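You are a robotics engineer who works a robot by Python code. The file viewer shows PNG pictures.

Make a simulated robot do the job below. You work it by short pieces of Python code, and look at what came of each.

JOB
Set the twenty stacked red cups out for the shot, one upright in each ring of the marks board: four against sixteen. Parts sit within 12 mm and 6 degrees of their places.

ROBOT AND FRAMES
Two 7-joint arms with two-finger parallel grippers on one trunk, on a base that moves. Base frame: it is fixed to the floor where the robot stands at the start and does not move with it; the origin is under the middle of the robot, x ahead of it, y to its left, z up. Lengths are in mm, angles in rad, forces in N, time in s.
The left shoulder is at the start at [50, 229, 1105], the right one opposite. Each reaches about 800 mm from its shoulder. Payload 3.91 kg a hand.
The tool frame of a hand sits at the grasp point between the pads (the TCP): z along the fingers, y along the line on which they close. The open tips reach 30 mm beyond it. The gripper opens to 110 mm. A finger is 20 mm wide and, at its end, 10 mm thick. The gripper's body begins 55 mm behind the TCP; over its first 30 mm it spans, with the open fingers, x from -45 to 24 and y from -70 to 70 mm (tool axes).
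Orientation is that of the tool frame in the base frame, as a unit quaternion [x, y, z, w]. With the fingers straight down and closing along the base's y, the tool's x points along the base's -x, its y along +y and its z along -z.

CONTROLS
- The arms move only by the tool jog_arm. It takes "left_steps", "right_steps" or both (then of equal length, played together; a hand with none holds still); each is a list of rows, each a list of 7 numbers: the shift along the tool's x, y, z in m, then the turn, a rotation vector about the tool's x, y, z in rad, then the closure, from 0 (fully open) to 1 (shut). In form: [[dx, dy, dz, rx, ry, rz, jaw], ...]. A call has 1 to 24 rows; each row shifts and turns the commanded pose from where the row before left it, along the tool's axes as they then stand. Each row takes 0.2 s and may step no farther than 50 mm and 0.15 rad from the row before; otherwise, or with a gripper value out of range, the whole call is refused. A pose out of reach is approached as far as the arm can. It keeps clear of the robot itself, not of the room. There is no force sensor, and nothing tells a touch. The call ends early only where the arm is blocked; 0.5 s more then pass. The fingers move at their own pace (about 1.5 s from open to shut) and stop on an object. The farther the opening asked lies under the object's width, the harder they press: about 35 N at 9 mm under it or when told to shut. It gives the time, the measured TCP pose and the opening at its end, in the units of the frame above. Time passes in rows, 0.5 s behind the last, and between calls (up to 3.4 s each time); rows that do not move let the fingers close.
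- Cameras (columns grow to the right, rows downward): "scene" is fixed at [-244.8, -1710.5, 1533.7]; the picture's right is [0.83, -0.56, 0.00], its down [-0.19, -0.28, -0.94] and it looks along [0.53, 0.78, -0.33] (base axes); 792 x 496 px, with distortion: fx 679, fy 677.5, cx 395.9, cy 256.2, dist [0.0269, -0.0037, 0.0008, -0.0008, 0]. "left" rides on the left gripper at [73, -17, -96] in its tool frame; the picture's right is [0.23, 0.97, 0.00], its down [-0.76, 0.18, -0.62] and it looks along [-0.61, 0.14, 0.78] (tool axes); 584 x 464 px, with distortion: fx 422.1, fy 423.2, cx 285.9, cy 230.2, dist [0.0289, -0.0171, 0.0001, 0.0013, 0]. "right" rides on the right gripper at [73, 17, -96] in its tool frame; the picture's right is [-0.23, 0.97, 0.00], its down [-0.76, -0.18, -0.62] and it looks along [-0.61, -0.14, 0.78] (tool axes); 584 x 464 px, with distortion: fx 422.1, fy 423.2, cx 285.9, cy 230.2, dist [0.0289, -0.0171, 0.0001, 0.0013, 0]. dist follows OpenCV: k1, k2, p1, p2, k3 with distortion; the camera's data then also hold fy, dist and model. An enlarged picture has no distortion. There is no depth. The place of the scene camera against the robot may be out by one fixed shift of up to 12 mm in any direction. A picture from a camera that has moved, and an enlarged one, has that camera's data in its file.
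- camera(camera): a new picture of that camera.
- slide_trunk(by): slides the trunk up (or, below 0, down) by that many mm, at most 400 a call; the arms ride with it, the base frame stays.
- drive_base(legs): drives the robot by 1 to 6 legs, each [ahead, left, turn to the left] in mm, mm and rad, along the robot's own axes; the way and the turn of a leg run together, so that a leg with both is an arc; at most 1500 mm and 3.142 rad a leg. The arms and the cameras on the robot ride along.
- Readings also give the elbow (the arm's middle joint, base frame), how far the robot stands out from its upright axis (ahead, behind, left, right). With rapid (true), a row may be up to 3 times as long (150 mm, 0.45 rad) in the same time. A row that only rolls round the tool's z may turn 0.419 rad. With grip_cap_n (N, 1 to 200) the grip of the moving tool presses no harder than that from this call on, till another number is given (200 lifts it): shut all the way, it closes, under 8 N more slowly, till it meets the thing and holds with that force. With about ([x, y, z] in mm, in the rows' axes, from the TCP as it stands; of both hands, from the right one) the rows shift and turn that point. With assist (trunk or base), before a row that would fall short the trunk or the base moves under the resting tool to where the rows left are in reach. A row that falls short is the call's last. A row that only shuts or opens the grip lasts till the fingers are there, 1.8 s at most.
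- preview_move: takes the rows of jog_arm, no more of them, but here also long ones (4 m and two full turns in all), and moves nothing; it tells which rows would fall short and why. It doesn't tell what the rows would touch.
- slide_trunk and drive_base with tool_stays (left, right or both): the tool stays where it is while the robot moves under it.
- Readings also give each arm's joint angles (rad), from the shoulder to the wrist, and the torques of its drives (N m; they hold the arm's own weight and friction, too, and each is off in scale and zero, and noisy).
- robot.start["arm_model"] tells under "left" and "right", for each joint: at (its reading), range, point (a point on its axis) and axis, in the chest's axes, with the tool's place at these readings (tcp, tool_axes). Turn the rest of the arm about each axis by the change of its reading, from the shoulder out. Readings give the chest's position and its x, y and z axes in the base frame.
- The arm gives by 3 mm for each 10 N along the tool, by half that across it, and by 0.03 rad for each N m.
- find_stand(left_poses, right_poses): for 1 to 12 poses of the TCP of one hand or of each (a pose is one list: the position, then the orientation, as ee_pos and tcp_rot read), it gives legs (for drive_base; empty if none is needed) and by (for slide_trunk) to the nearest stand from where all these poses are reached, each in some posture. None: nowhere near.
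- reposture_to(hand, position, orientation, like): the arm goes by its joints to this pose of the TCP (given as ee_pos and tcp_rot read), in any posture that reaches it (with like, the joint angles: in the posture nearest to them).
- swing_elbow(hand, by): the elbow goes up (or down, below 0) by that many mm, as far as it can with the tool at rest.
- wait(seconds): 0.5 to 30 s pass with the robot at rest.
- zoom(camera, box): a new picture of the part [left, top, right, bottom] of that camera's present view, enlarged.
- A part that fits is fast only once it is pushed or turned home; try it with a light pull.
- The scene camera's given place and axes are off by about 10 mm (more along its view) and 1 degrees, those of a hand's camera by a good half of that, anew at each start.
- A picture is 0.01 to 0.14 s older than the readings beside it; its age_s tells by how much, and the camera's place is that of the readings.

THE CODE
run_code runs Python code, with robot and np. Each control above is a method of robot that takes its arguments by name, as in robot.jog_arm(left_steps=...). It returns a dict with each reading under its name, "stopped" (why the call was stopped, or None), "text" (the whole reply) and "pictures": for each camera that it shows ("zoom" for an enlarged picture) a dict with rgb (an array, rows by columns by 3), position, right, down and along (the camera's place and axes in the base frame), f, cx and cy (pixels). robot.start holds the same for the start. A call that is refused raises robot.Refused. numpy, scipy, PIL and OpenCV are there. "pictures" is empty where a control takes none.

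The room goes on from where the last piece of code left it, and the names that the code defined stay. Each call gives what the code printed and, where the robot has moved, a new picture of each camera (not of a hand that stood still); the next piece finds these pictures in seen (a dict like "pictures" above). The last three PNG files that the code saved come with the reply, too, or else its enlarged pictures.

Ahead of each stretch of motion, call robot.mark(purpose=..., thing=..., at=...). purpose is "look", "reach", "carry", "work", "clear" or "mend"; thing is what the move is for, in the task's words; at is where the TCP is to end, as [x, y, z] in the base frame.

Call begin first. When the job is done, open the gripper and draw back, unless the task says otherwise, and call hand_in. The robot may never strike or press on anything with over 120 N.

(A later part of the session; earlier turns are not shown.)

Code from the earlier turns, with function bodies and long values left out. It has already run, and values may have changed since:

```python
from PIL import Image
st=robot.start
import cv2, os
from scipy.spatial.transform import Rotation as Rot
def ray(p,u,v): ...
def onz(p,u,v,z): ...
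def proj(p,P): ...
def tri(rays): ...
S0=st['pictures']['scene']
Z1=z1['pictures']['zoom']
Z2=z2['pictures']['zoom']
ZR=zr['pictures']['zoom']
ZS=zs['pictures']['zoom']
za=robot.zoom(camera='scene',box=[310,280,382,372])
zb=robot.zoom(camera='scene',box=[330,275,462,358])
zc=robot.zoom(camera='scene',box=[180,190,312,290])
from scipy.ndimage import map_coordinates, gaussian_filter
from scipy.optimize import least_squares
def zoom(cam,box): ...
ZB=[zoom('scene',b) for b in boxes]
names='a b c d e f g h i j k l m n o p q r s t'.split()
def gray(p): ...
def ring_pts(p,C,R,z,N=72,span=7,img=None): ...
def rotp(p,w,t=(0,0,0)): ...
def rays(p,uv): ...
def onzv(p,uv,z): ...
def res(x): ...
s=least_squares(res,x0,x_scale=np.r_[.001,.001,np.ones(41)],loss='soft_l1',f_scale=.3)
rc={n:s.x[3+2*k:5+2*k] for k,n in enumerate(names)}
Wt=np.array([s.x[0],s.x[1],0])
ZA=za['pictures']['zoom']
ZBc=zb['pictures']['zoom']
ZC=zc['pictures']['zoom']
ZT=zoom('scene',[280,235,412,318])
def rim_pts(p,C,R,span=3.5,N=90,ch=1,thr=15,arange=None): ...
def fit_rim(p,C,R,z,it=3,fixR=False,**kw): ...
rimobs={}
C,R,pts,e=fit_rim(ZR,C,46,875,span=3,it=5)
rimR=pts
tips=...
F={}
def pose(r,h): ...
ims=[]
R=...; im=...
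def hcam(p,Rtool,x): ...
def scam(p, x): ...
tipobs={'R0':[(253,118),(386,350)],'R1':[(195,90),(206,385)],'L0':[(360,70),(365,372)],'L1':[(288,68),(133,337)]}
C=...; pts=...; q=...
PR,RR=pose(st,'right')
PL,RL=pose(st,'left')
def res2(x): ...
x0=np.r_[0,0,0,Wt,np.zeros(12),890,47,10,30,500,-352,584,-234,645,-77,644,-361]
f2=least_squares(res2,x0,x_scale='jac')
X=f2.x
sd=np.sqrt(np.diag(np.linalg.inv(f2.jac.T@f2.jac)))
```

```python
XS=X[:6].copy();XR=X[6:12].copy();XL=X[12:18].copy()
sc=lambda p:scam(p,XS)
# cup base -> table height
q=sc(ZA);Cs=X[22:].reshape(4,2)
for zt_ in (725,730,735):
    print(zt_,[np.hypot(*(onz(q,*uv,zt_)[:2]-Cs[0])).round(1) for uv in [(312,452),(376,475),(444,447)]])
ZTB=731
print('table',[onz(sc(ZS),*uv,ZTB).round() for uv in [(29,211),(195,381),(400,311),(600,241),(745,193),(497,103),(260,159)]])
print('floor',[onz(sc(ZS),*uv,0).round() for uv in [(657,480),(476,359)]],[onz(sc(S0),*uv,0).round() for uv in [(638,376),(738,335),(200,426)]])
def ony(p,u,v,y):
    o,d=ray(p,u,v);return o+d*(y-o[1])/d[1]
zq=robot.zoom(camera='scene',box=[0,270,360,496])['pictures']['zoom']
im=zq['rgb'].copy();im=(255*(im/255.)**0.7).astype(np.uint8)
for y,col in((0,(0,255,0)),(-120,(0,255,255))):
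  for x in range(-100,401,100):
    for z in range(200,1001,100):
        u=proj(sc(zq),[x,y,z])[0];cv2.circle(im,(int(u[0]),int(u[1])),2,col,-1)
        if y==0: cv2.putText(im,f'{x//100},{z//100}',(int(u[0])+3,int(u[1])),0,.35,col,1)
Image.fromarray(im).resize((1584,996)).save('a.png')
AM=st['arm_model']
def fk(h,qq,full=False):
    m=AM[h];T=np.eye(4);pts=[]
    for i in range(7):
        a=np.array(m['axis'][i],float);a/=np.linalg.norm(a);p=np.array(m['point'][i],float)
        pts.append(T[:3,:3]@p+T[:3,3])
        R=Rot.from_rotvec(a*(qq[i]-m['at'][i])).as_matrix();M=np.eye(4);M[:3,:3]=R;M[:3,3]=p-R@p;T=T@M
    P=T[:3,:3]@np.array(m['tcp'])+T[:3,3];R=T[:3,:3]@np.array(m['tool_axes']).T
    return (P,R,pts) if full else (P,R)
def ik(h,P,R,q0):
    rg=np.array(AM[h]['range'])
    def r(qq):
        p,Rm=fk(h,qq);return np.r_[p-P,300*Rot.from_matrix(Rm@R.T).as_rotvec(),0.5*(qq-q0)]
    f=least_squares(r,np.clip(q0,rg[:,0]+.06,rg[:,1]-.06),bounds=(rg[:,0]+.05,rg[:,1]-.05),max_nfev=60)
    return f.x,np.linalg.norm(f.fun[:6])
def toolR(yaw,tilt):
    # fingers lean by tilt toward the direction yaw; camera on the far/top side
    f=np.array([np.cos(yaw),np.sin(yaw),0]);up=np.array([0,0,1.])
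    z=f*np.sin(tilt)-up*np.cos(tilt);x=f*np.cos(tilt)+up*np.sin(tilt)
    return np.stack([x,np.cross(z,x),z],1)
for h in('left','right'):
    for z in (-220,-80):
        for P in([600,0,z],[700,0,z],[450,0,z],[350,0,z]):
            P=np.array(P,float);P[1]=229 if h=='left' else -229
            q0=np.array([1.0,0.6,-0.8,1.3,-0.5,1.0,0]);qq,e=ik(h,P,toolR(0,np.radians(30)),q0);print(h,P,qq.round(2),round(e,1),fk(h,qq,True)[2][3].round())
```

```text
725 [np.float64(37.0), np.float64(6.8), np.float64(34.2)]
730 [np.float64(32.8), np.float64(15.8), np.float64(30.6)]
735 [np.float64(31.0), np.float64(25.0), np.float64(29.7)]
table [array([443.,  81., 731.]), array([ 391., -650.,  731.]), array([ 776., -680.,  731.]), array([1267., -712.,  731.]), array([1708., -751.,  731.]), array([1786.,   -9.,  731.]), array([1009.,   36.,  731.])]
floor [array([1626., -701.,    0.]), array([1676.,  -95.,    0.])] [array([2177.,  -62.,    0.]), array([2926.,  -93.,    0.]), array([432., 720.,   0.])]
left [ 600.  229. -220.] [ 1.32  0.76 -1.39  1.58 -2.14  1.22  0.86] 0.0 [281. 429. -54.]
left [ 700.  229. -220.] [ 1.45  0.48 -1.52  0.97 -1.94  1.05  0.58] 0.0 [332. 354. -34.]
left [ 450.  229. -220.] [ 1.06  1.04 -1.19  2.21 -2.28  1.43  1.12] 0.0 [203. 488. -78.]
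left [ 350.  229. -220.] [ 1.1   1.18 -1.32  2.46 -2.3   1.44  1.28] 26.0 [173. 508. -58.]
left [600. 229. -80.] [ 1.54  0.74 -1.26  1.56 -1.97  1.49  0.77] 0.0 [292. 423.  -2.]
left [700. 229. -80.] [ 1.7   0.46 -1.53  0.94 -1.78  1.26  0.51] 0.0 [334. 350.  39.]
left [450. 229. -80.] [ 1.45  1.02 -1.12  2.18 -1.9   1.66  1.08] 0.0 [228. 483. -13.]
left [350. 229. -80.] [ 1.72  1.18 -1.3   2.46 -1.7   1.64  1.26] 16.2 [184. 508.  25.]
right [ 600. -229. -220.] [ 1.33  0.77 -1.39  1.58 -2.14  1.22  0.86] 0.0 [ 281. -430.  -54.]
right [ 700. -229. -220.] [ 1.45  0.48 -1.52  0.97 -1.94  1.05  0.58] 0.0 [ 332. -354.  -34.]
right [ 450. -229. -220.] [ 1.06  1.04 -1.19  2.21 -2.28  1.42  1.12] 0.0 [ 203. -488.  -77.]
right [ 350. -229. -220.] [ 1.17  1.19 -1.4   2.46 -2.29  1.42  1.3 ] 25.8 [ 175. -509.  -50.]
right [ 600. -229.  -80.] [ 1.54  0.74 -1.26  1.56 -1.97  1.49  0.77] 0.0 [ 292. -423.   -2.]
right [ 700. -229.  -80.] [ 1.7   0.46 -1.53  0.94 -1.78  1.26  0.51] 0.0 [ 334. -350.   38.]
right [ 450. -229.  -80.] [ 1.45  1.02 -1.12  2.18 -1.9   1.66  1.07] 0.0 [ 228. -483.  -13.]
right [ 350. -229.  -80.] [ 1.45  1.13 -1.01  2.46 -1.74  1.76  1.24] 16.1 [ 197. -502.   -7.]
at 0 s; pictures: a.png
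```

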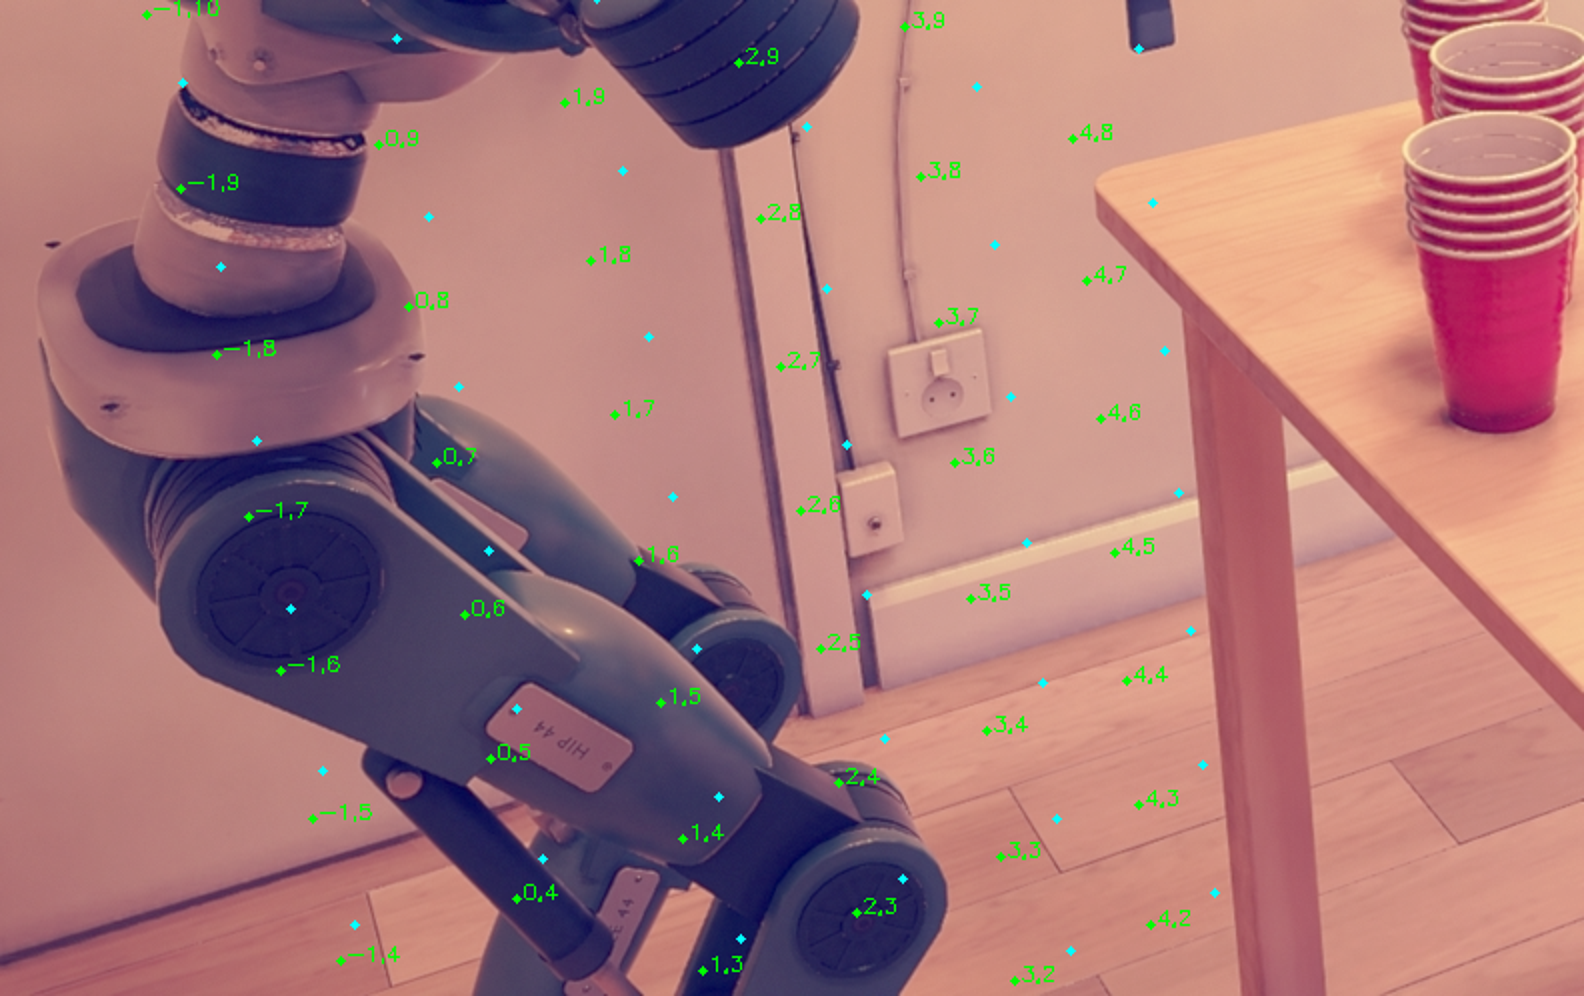

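```python
TILT=np.radians(30)
CMD={h:pose(st,h) for h in('left','right')}
CMD['left']=(CMD['left'][0],np.diag([-1.,1,-1]));CMD['right']=(CMD['right'][0],np.diag([-1.,1,-1]))
JAW={'left':0.,'right':0.};last=st
def mkrows(h,path):
    P,R=CMD[h];rows=[]
    for P2,R2,j in path:
        rows.append([*(R.T@(P2-P)/1000),*Rot.from_matrix(R.T@R2).as_rotvec(),float(j)]);P,R=P2,R2
    return [[float(v) for v in r] for r in rows]
def show(r):
    for h in('left','right'):
        P,R=pose(r,h)
        print(h,P,'err',(P-CMD[h][0]).round(1),Rot.from_matrix(R@CMD[h][1].T).as_rotvec().round(4),'open',r[h+'_opening'],'q',r[h+'_joint angles'],'elb',r[h+'_elbow'])
    print('t',r['clock'],'stopped',r['stopped'],'base',r['robot x, y, heading'],'chest',r['chest position'],r['chest axes'][0])
LOG=[]
def go(left=None,right=None,quiet=False,**kw):
    global last
    a={}
    for h,p in(('left',left),('right',right)):
        if p is not None: a[h+'_steps']=mkrows(h,p)
    r=robot.jog_arm(**a,**kw)
    for h,p in(('left',left),('right',right)):
        if p is not None: CMD[h]=(p[-1][0].copy(),p[-1][1].copy());JAW[h]=p[-1][2]
    last=r;LOG.append(r)
    if not quiet or r['stopped']: show(r)
    if r['stopped']: print(r['text']);raise RuntimeError('stopped')
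    return r
def prev(left=None,right=None):
    a={}
    for h,p in(('left',left),('right',right)):
        if p is not None: a[h+'_steps']=mkrows(h,p)
    return robot.preview_move(**a)['text']
def ease(n,r=0.25):
    t=(np.arange(n)+.5)/n;v=np.minimum(1,np.minimum(t,1-t)/r);s_=np.cumsum(v);return s_/s_[-1]
AHEAD=10.3;BELOW=24.5
def tcp_for(C,zrim,yaw):
    return np.array([C[0]-AHEAD*np.cos(yaw),C[1]-AHEAD*np.sin(yaw),zrim+BELOW])
STK=dict(zip('ABCD',X[22:].reshape(4,2)));ZTOP=X[18]
def approach(h,C,yaw,roll,n):
    P0,R0_=CMD[h];P1=tcp_for(C,ZTOP+35,yaw);ax=np.array([np.sin(yaw),-np.cos(yaw),0]);out=[]
    for s_ in ease(n,.14):
        R=Rot.from_rotvec(ax*TILT*s_).as_matrix()@Rot.from_rotvec([0,0,roll*s_]).as_matrix()@R0_
        P=P0+(P1-P0)*s_;P[2]=P0[2]+(P1[2]-P0[2])*s_**2
        out.append((P,R,0.))
    assert np.allclose(out[-1][1],toolR(yaw,TILT),atol=1e-6)
    return out
YAW={'left':np.radians(-25),'right':np.radians(-10)}
pl=approach('left',STK['C'],YAW['left'],np.pi+YAW['left'],27)
pr=approach('right',STK['A'],YAW['right'],-np.pi+YAW['right'],27)
for h,p in(('left',pl),('right',pr)):
    rw=np.array(mkrows(h,p));print(np.linalg.norm(rw[:,:3],axis=1).max(),np.linalg.norm(rw[:,3:6],axis=1).max(),p[-1][0])
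sel=list(range(1,27,2))+[26]
print(prev(left=[pl[i] for i in sel],right=[pr[i] for i in sel]))
```

```text
0.010453751302177303 0.11859993654812037 [629.679 -96.492 958.179]
0.011777412865516 0.14449992639142017 [ 485.566 -367.807  958.179]
every row is in reach
at 0 s; pictures: scene
```

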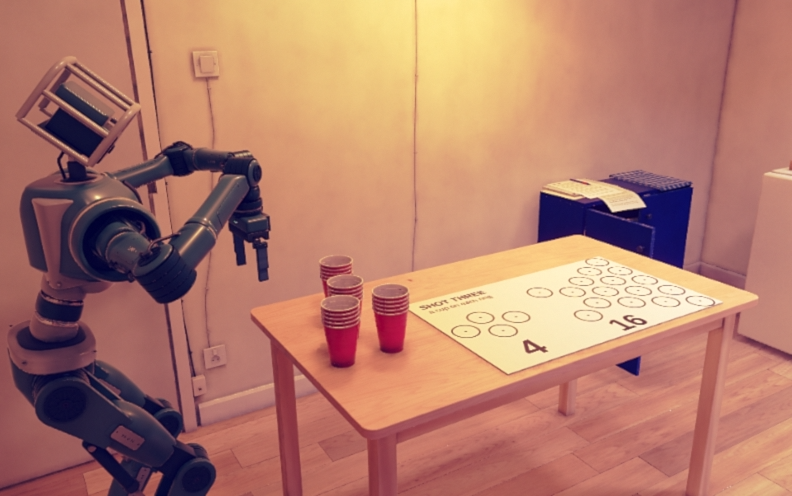

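```python
robot.mark(purpose='reach',thing='two stacks of red cups',at=[float(v) for v in tcp_for(STK['A'],ZTOP-45,YAW['right'])])
r1=go(left=pl[:11],right=pr[:11]);print(r1['pictures'].keys(), r1['stands out'])
```

```text
left [500.2 -42.3 997.5] err [-0.5  1.3  1.3] [0.    0.001 0.003] open 110.0 q [1.763, 0.138, -1.576, 1.391, -1.536, 1.485, -0.817] elb [354.1, 253.6, 1163.2]
right [ 359.6 -372.7 1043. ] err [-0.4  0.4 -0.6] [ 0.002  0.002 -0.003] open 109.9 q [1.054, 1.388, -0.541, 2.135, -1.529, 1.927, -1.157] elb [117.7, -532.4, 1088.0]
t 2.7 stopped None base [4.5, -0.8, -0.007] chest [0.4, 0.1, 1103.7] [1.0, 0.0, 0.0001]
dict_keys([]) [566.0, 295.0, 308.0, 600.0]
at 3 s; pictures: scene, right, left
```

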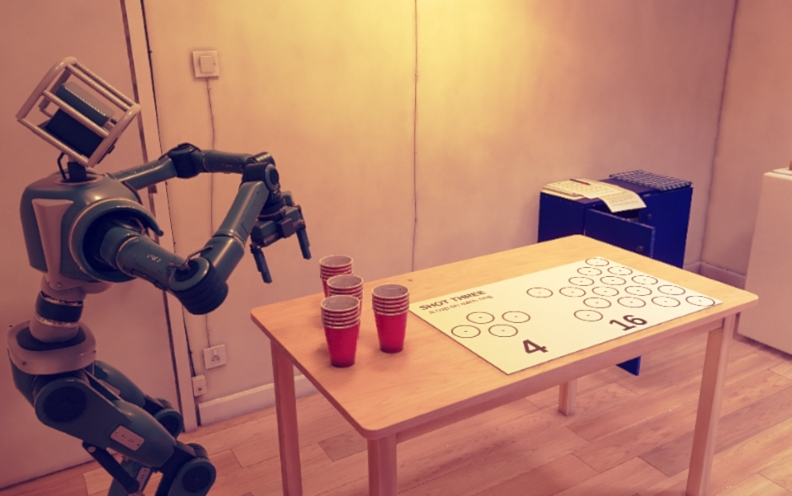

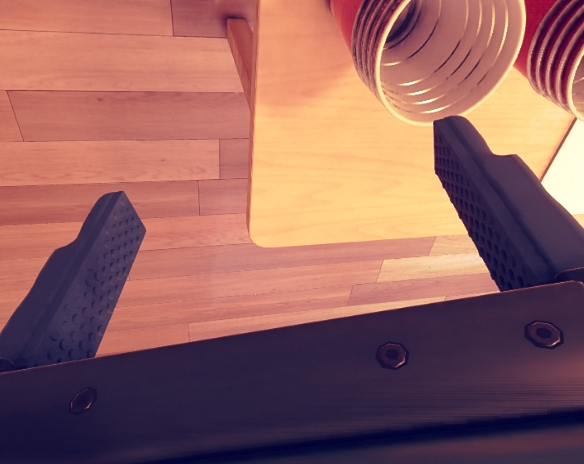

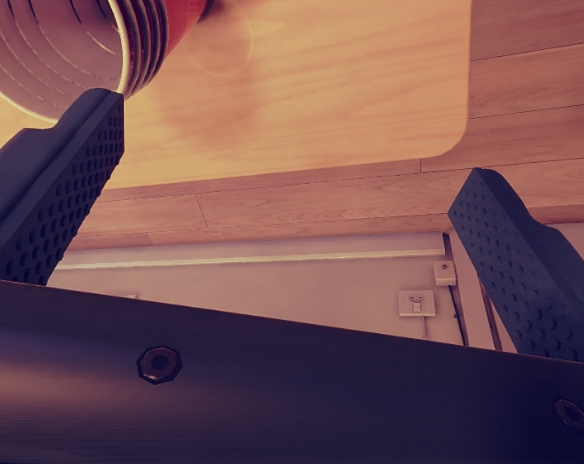

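```python
def zoom_at(P,w=132):
    u=proj(sc(S0),P)[0];h=w*496/792
    x0=min(max(u[0]-w/2,0),792-w);y0=min(max(u[1]-h/2,0),496-h)
    return zoom('scene',[x0,y0,x0+w,y0+h])
SNAP={}
SNAP['m1']=dict(r=r1,cmd=dict(CMD),pics=dict(seen),z=zoom_at([380,-373,1020]))
print([onz(hcam(seen['right'],CMD['right'][1],XR),*uv,0).round() for uv in[(110,350),(300,315),(490,285),(5,250),(5,100)]])
r2=go(left=pl[11:],right=pr[11:])
```

```text
[array([ -117., -1833.,     0.]), array([  693., -1788.,     0.]), array([ 1623., -1768.,     0.]), array([ -298., -1236.,     0.]), array([-123., -753.,    0.])]
left [629.2 -96.2 958.2] err [-0.5  0.3  0. ] [ 0.004 -0.002 -0.001] open 110.0 q [1.62, -0.099, -1.593, 0.867, -1.801, 1.138, 0.592] elb [356.3, 179.8, 1117.1]
right [ 485.5 -367.7  958.4] err [-0.1  0.1  0.2] [-0.005 -0.004 -0.001] open 109.9 q [0.801, 1.169, -0.586, 2.004, -2.112, 1.548, 0.778] elb [156.4, -509.5, 1022.8]
t 6.3 stopped None base [4.5, -0.8, -0.007] chest [0.4, 0.1, 1103.7] [1.0, 0.0, 0.0001]
at 6 s; pictures: scene, right, left, 025_zoom.png
```

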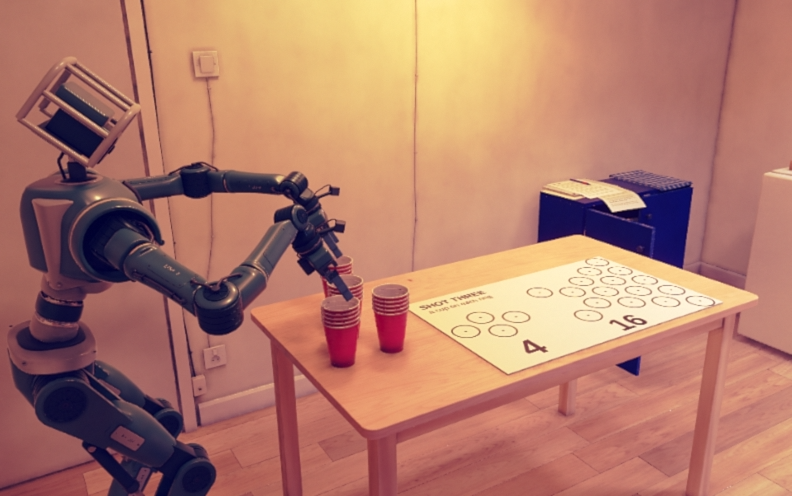

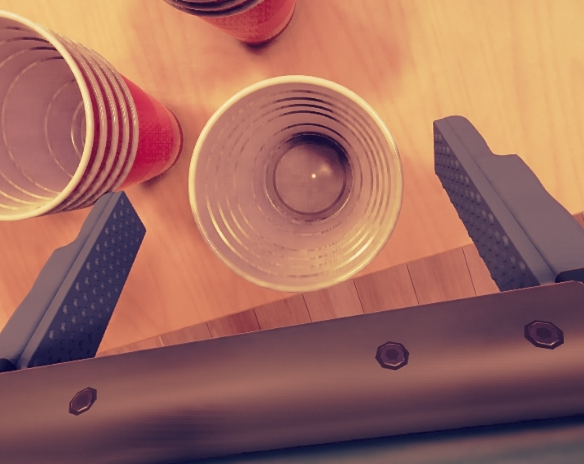

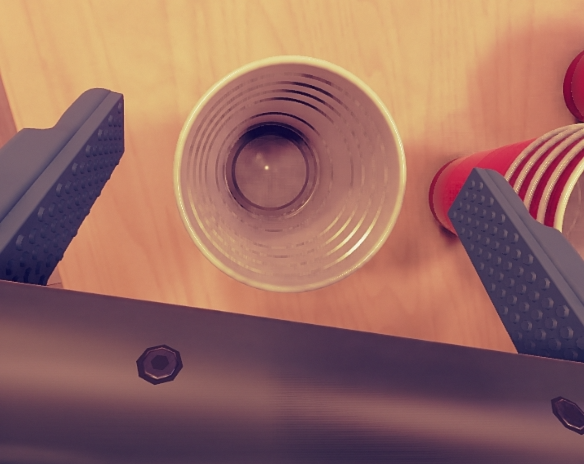

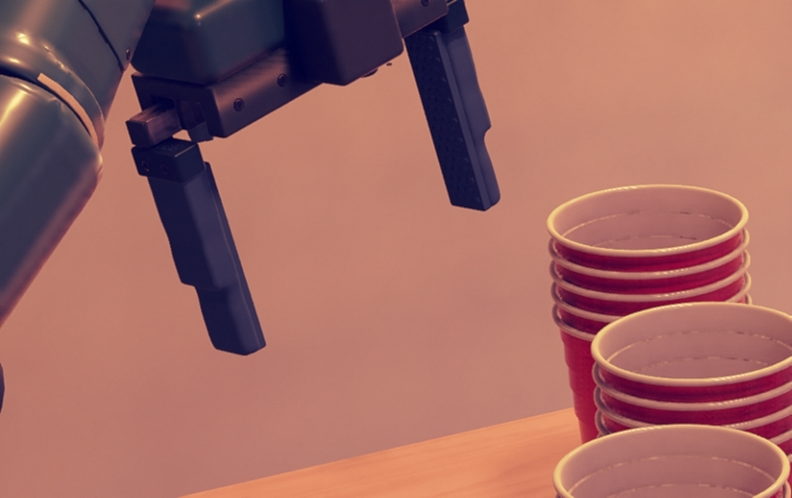

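```python
SNAP['m2']=dict(r=r2,cmd=dict(CMD),pics=dict(seen),z=zoom_at([520,-300,920]))
def fingers_overlay(p,P,R,op,col=(0,255,0),im=None,hw=9.7):
    im=(255*(p['rgb']/255.)**0.6).astype(np.uint8).copy() if im is None else im
    for sy in(-1,1):
        pts=[P+R@np.array([a,sy*op/2,b]) for a,b in[(hw,-20),(hw,30),(-hw,30),(-hw,-20)]]
        uv=proj(p,pts)
        cv2.polylines(im,[(uv*16).astype(np.int32)],False,col,1,cv2.LINE_AA,4)
    return im
ims=[]
for k in('m1','m2'):
    S=SNAP[k];im=fingers_overlay(sc(S['z']),*pose(S['r'],'right'),110)
    im=fingers_overlay(sc(S['z']),*pose(S['r'],'left'),110,(0,255,255),im);ims.append(im)
Image.fromarray(ims[0][150:400,150:550]).resize((1600,1000),Image.BICUBIC).save('a.png')
Image.fromarray(ims[1]).resize((1584,996),Image.BICUBIC).save('b.png')
for h,xx,n in(('right',XR,'A'),('left',XL,'C')):
    p=hcam(seen[h],pose(r2,h)[1],xx);C,R,pts,e=fit_rim(p,STK[n],46,ZTOP,span=5,it=5);print(h,C,R,len(pts),e)
```

```text
right [ 494.823 -372.716  898.679] 45.627577891969395 87 0.6880717186102859
left [ 633.7   -104.496  898.679] 45.12937087601957 90 0.1152664376468479
at 6 s; pictures: a.png, b.png
```

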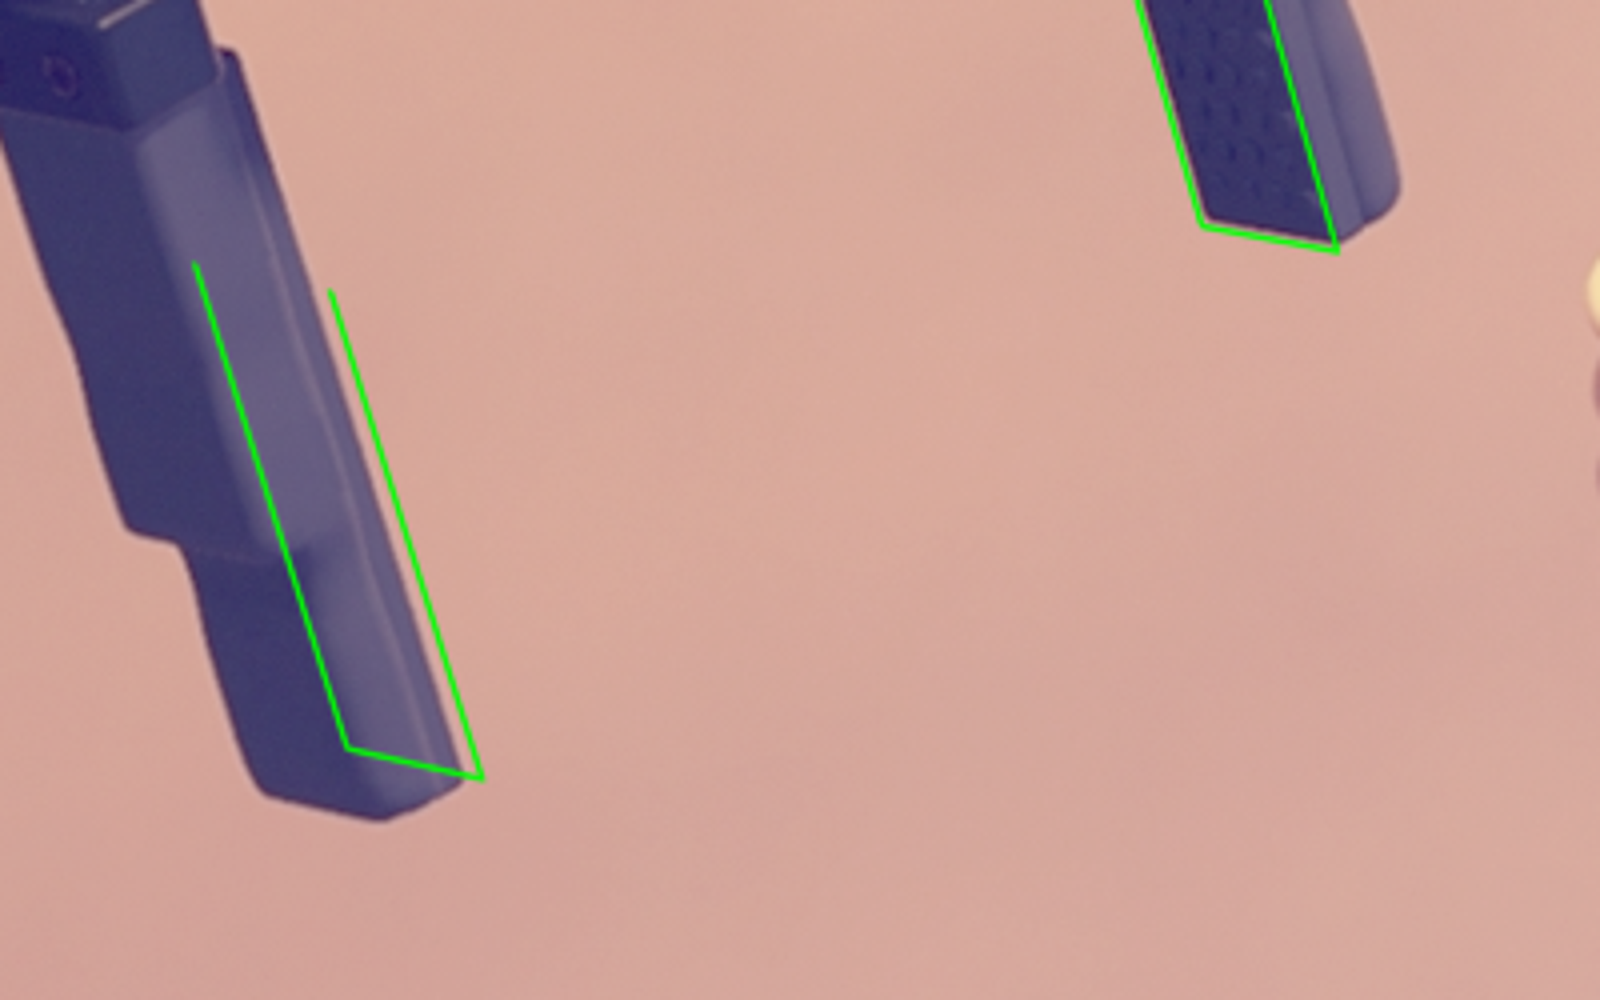

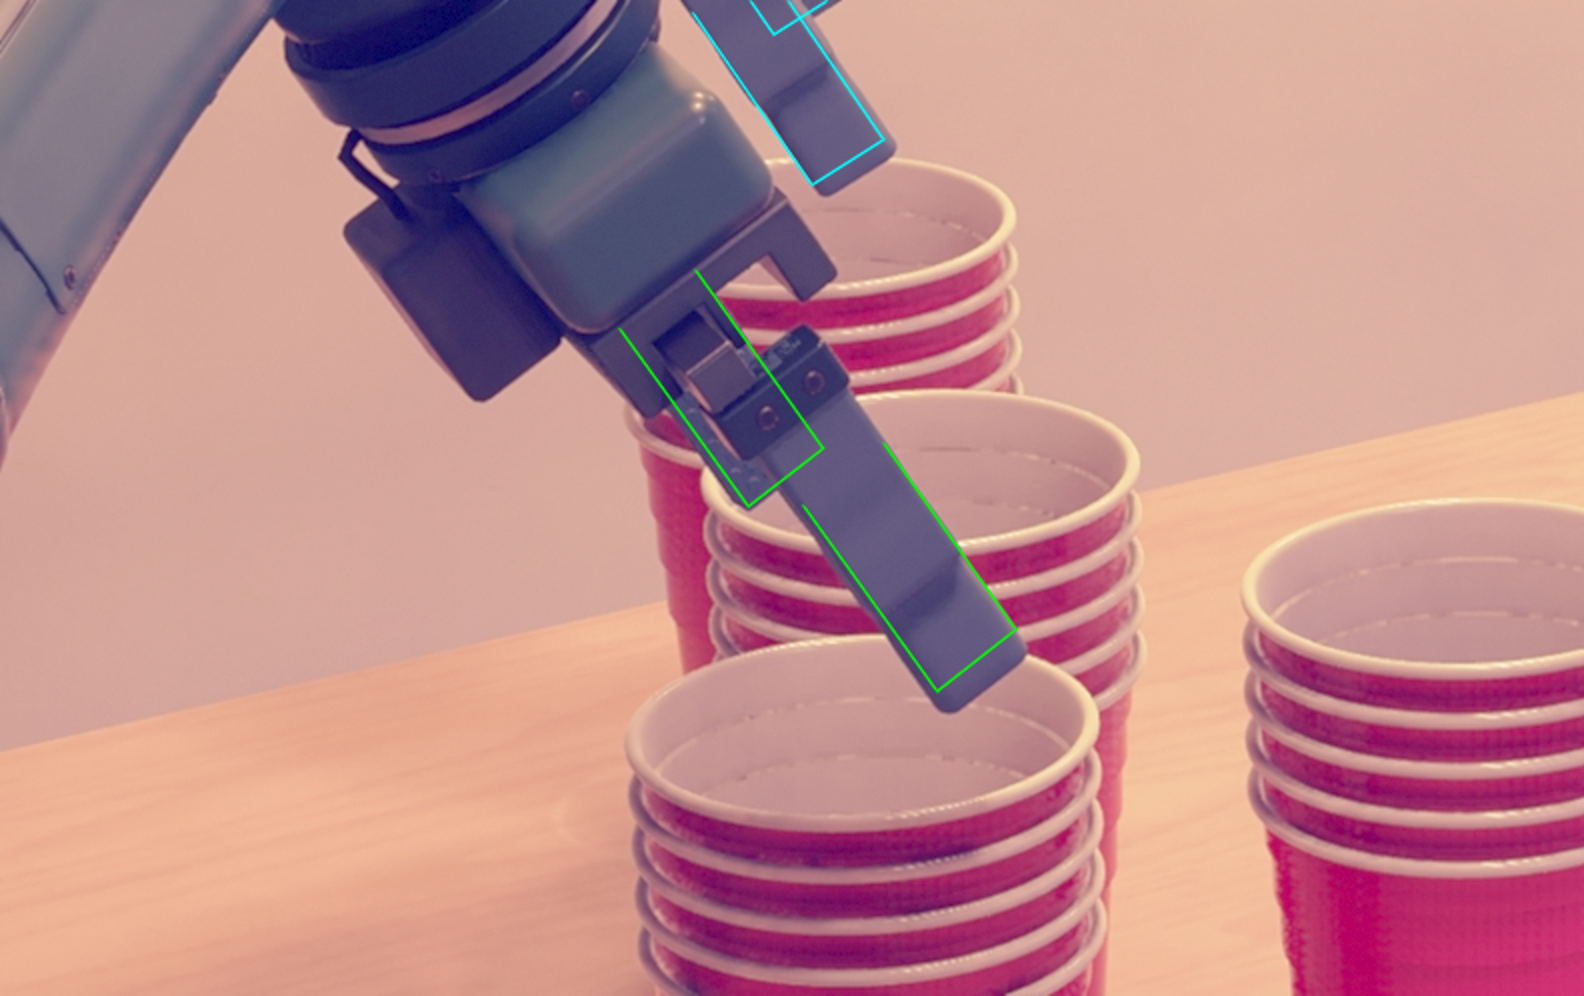

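```python
RIMO=[] # (snapkey, hand, pic, stack, pts)
def add_rim(key,h,n,p,r,span=5):
    xx=XR if h=='right' else XL
    q=hcam(p,pose(r,h)[1],xx);C,R,pts,e=fit_rim(q,STK[n],45.5,ZTOP,span=span,it=3,fixR=True)
    C,R,pts,e=fit_rim(q,C,45.5,ZTOP,span=3,it=3)
    d=np.hypot(*(onzv(q,pts,ZTOP)[:,:2]-C[:2]).T)-R;pts=pts[np.abs(d)<.6]
    print(key,h,n,C.round(1),round(R,2),len(pts));RIMO.append((key,h,p,n,pts))
    im=p['rgb'].copy()
    for u in pts: cv2.circle(im,(int(round(u[0])),int(round(u[1]))),1,(0,255,0),-1)
    return im
ims=[add_rim(k,h,n,SNAP[k]['pics'][h],SNAP[k]['r']) for k,h,n in[('m2','right','A'),('m2','right','B'),('m1','right','A'),('m2','left','C'),('m2','left','B'),('m1','left','C')]]
Image.fromarray(np.vstack([np.hstack(ims[:3]),np.hstack(ims[3:])])).save('a.png')
```

```text
m2 right A [ 494.7 -372.8  898.7] 45.71 83
m2 right B [ 574.8 -257.1  898.7] 45.52 42
m1 right A [ 495.6 -370.8  898.7] 45.78 47
m2 left C [ 633.7 -104.5  898.7] 45.13 90
m2 left B [ 579.9 -246.3  898.7] 35.28 10
m1 left C [ 635.2 -102.8  898.7] 46.51 22
at 6 s; pictures: a.png
```

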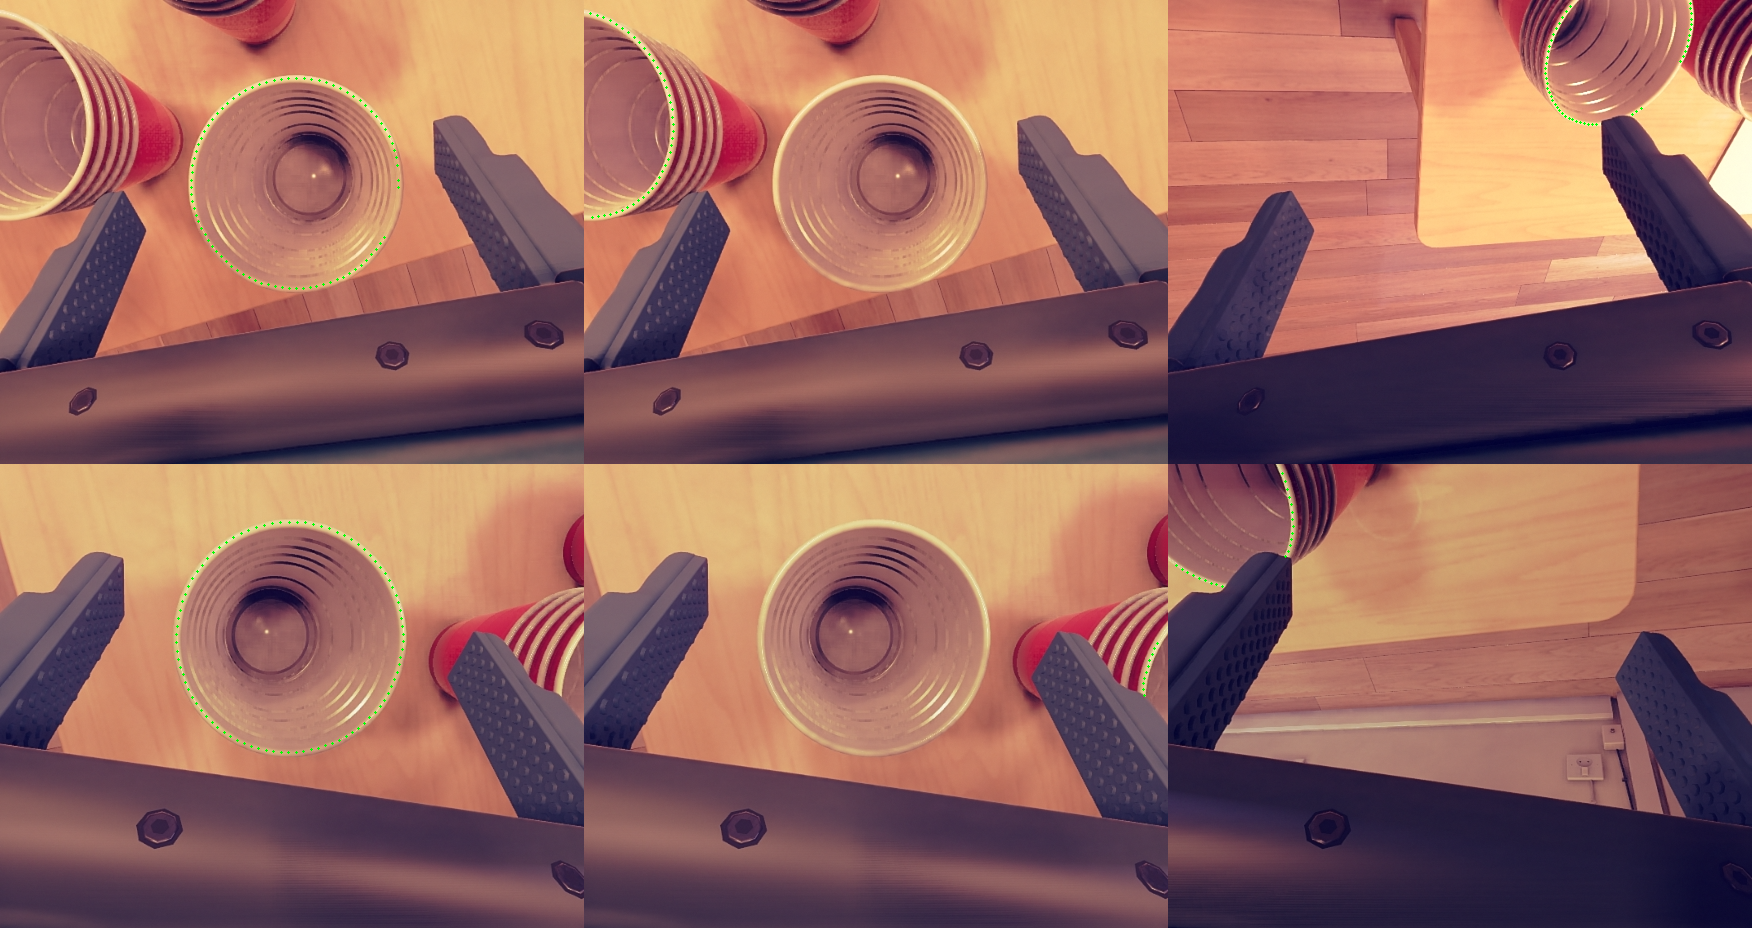

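```python
RIMO=[o for o in RIMO if not(o[1]=='left' and o[3]=='B')]
SNAP['m0']=dict(r=st,pics=st['pictures'])
RIMO.append(('m0','right',ZR,'A',rimR))
TIPS=[] # (key,hand,zoompic,toolpoint signs,uv,opening)
def add_tip(key,h,Z,uv,op=110):
    P,R=pose(SNAP[key]['r'],h);best=None
    for sx in(-1,1):
        for sy in(-1,1):
            e=np.linalg.norm(proj(sc(Z),P+R@np.array([9.7*sx,sy*op/2,30]))[0]-uv)
            if best is None or e<best[0]: best=(e,sx,sy)
    TIPS.append((key,h,Z,best[1],best[2]*op/2,np.array(uv,float)));print(best)
for uv in[(357.0,378.8),(397.6,369.4)]: add_tip('m0','right',ZC,uv)
for uv in[(1206,217),(1338,246),(466,781)]: add_tip('m1','right',SNAP['m1']['z'],np.array(uv)/4+150-.375)
add_tip('m2','right',SNAP['m2']['z'],np.array((748,513))/2-.25)
RINGO=[] # (key,hand,pic,ringname,pts)
def bundle(verbose=True):
    keys=sorted({(o[0],o[1]) for o in RIMO+TIPS+RINGO});ki={k:31+6*i for i,k in enumerate(keys)}
    def dpose(x,key,h):
        P,R=pose(SNAP[key]['r'],h);d=x[ki[(key,h)]:][:6];Rd=Rot.from_rotvec(d[3:]).as_matrix()
        return P,R,d,Rd
    def camk(x,key,h,p):
        P,R,d,Rd=dpose(x,key,h);q=hcam(p,R,x[6:12] if h=='right' else x[12:18])
        return rotp(q,d[3:],d[:3]+Rd@(q['position']-P)-(q['position']-P))
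    def rs(x):
        xs=x[:6];xr=x[6:12];xl=x[12:18];zt,Rr,hw,zl_=x[18:22];Cs=x[22:30].reshape(4,2);zb_=x[30];r=[]
        r+=list(xs[:3]/12)+[(xs[3]-Wt[0]+xs[5]*Wt[1]/2)/2e-4,(xs[4]-Wt[1]-xs[5]*Wt[0]/2)/2e-4,xs[5]/.012]
        for xx in(xr,xl): r+=list(xx[:3]/5)+list(xx[3:]/.007)
        r+=[(hw-10)/.5,(zl_-30)/.5,(zt-zb_-163)/5]
        for k in keys: d=x[ki[k]:][:6];r+=list(d[:3]/.5)+list(d[3:]/.002)
        for k,n in enumerate('ABCD'):
            Z,pts=rimobs[n];P=onzv(scam(Z,xs),pts[::3],zt);r+=list((np.hypot(*(P[:,:2]-Cs[k]).T)-Rr)/.8)
        for key,h,p,n,pts in RIMO:
            P=onzv(camk(x,key,h,p),pts[::2],zt);r+=list((np.hypot(*(P[:,:2]-Cs['ABCD'.index(n)]).T)-Rr)/.6)
        for k,p in F.items():
            P,R,xx=(PR,RR,xr) if k[0]=='R' else (PL,RL,xl);sy=-55 if k[1]=='0' else 55
            r+=list(((proj(hcam(p,R,xx),[P+R@np.array([sx,sy,zl_]) for sx in(hw,-hw)])-tipobs[k])/4).ravel())
        for key,h,Z,sx,y,uv in TIPS:
            P,R,d,Rd=dpose(x,key,h);r+=list((proj(scam(Z,xs),P+d[:3]+Rd@R@np.array([sx*hw,y,zl_]))[0]-uv)/1.5)
        if RINGO:
            rg=rings_from(xs,zb_)
            for key,h,p,n,pts in RINGO:
                P=onzv(camk(x,key,h,p),pts[::4],zb_);r+=list((np.hypot(*(P[:,:2]-rg[n]).T)-rg['R'])/1.)
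        return np.array(r)
    x0=np.r_[X[:30],X[30] if len(X)>30 else 735,np.zeros(6*len(keys))]
    f=least_squares(rs,x0,x_scale='jac',loss='soft_l1',f_scale=2);x=f.x;sd=np.sqrt(np.diag(np.linalg.inv(f.jac.T@f.jac)))
    if verbose:
        print('scene',x[:6],sd[:6]);print('R',x[6:12],sd[6:12]);print('L',x[12:18]);print(x[18:22],sd[18:22],'zb',x[30],sd[30]);print(x[22:30].reshape(4,2),sd[22:30])
        for k in keys: print(k,x[ki[k]:][:6])
        print('rms',np.std(f.fun))
    return x
ringpx={n:proj(rotp(Z2,Wt),[*rc[n],708])[0] for n in names}
def rings_from(xs,zb_):
    q=scam(Z2,xs);P=onzv(q,np.array([ringpx[n] for n in names]),zb_);o={n:P[i,:2] for i,n in enumerate(names)}
    o['R']=s.x[2]*(q['position'][2]-zb_)/(1533.7-708);return o
X=bundle();XS=X[:6].copy();XR=X[6:12].copy();XL=X[12:18].copy()
STK=dict(zip('ABCD',X[22:30].reshape(4,2)));ZTOP=X[18]
for n,Z in [('A',ZA),('D',ZBc)]:
    q=sc(Z);C=STK[n];a0=np.arctan2(-1710-C[1],-245-C[0])
    for k in range(0,5):
        pts=rim_pts(q,[C[0],C[1],ZTOP-11.2*k],46,span=4,N=30,arange=(a0-1.0,a0+1.0),thr=10)
        f=least_squares(lambda x:np.hypot(*(onzv(q,pts,x[0])[:,:2]-C).T)-X[19],[ZTOP-11.2*k],loss='soft_l1',f_scale=.3)
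        print(n,k,f.x.round(2),end='; ')
Image.fromarray(ZBc['rgb'][360:490,270:470]).resize((1200,780),Image.BICUBIC).save('a.png')
```

```text
(np.float64(0.5969160896835589), 1, 1)
(np.float64(0.2376945546972539), -1, 1)
(np.float64(2.5325292493929257), 1, 1)
(np.float64(1.324983677722278), -1, 1)
(np.float64(4.072106728044385), -1, -1)
(np.float64(3.4490999296779776), -1, -1)
scene [18.227 19.231  5.861  0.013  0.013  0.002] [2.652 3.29  1.23  0.    0.    0.002]
R [ 5.253  5.886 -3.925 -0.002 -0.002  0.014] [0.388 0.482 0.626 0.002 0.002 0.002]
L [-9.754 -1.176  5.636  0.001  0.005  0.01 ]
[900.     45.498   9.677  29.74 ] [0.68  0.084 0.095 0.502] zb 736.999689719768 5.04599005610726
[[ 494.022 -371.512]
 [ 574.331 -256.281]
 [ 633.891 -103.837]
 [ 633.344 -379.919]] [0.384 0.48  0.441 0.459 0.527 0.497 0.552 0.571]
('m0', 'right') [ 0.507 -0.396 -0.8   -0.001  0.    -0.   ]
('m1', 'left') [ 0.197 -0.622 -0.095 -0.001  0.    -0.001]
('m1', 'right') [-0.197 -0.429 -0.135 -0.    -0.    -0.001]
('m2', 'left') [-0.011  0.628  1.777  0.     0.     0.   ]
('m2', 'right') [-0.528  1.075 -0.028  0.001  0.001 -0.   ]
rms 0.49925920698337156
A 0 [900.04]; A 1 [888.35]; A 2 [877.44]; A 3 [866.44]; A 4 [855.46]; D 0 [899.82]; D 1 [888.13]; D 2 [877.17]; D 3 [866.21]; D 4 [855.23];
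at 6 s; pictures: a.png
```

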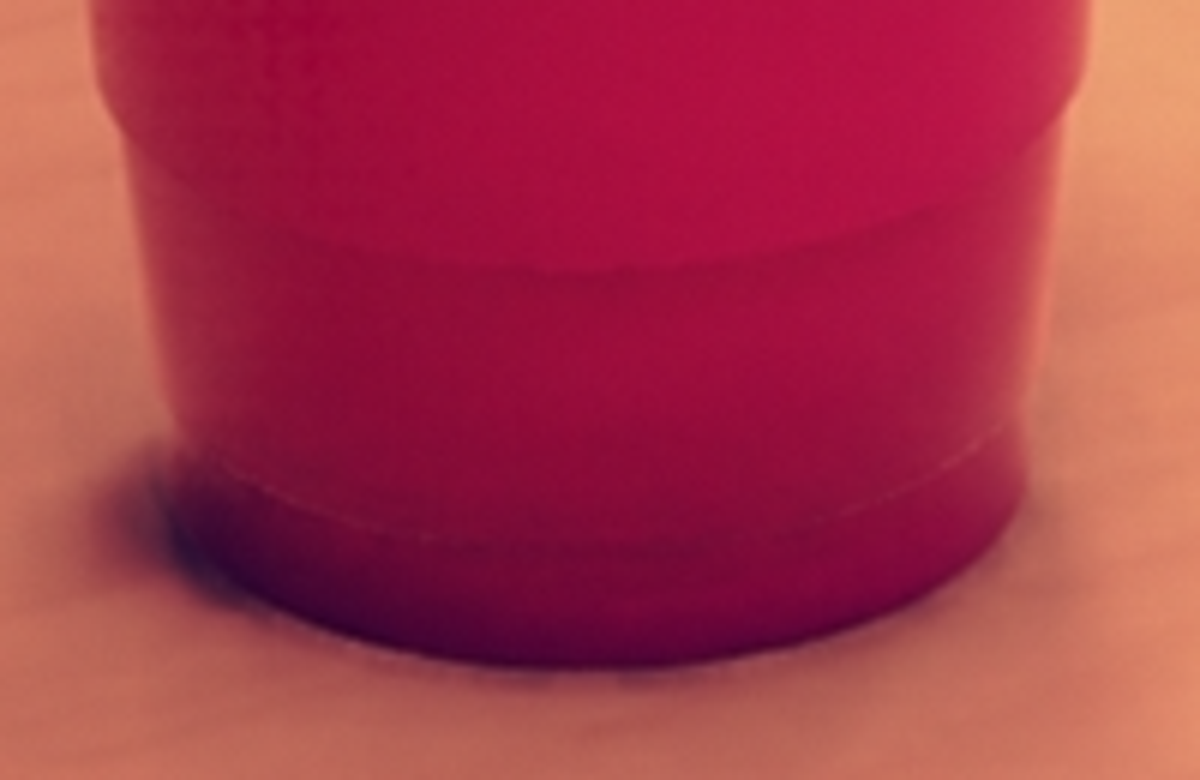

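```python
pts=np.array([(1028,485),(600,668),(167,505),(860,628),(330,635),(965,572),(740,657),(460,662)])/6+[270,360]-5/12
f=least_squares(lambda x:np.hypot(*(onzv(sc(ZBc),pts,x[0])[:,:2]-STK['D']).T)-x[1],[735,30]);print(f.x,f.fun)
Image.fromarray(ZB[3]['rgb'][290:350,670:760]).resize((1080,720),Image.BICUBIC).save('b.png')
ZR1=855.4
GR={'left':tcp_for(STK['C'],ZR1-1,YAW['left']),'right':tcp_for(STK['A'],ZR1-1,YAW['right'])}
def jaw(op): return 1-op/110
def down_path(h,P1,n,j=0.):
    P0,R=CMD[h];out=[]
    for s_ in ease(n,.35):
        P=P0+(P1-P0)*min(1,s_*3);P[2]=P0[2]+(P1[2]-P0[2])*s_;out.append((P,R,j))
    return out
robot.mark(purpose='reach',thing='two stacks of red cups',at=[float(v) for v in GR['right']])
r3=go(left=down_path('left',GR['left'],6),right=down_path('right',GR['right'],6))
SNAP['m3']=dict(r=r3,z=zoom_at([520,-330,860]))
Z=SNAP['m3']['z'];im=fingers_overlay(sc(Z),*pose(r3,'right'),110);im=fingers_overlay(sc(Z),*pose(r3,'left'),110,(0,255,255),im)
Image.fromarray(im).resize((1584,996),Image.BICUBIC).save('a.png')
```

```text
[740.379  30.943] [-0.616 -0.325  0.61   0.053  0.609 -0.328 -0.115  0.112]
left [ 624.8 -100.1  879.6] err [ 0.2 -0.6  0.7] [ 0.006 -0.002 -0.   ] open 110.0 q [1.494, -0.105, -1.669, 0.871, -1.885, 1.019, 0.648] elb [356.4, 176.0, 1077.9]
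right [ 484.3 -370.6  877.8] err [ 0.4 -0.9 -1.1] [-0.007 -0.002 -0.001] open 109.9 q [0.616, 1.185, -0.646, 1.984, -2.238, 1.337, 0.819] elb [138.5, -512.6, 1006.7]
t 8.0 stopped None base [4.5, -0.8, -0.007] chest [0.5, 0.1, 1103.7] [1.0, 0.0, 0.0]
at 8 s; pictures: scene, right, left, b.png, a.png
```

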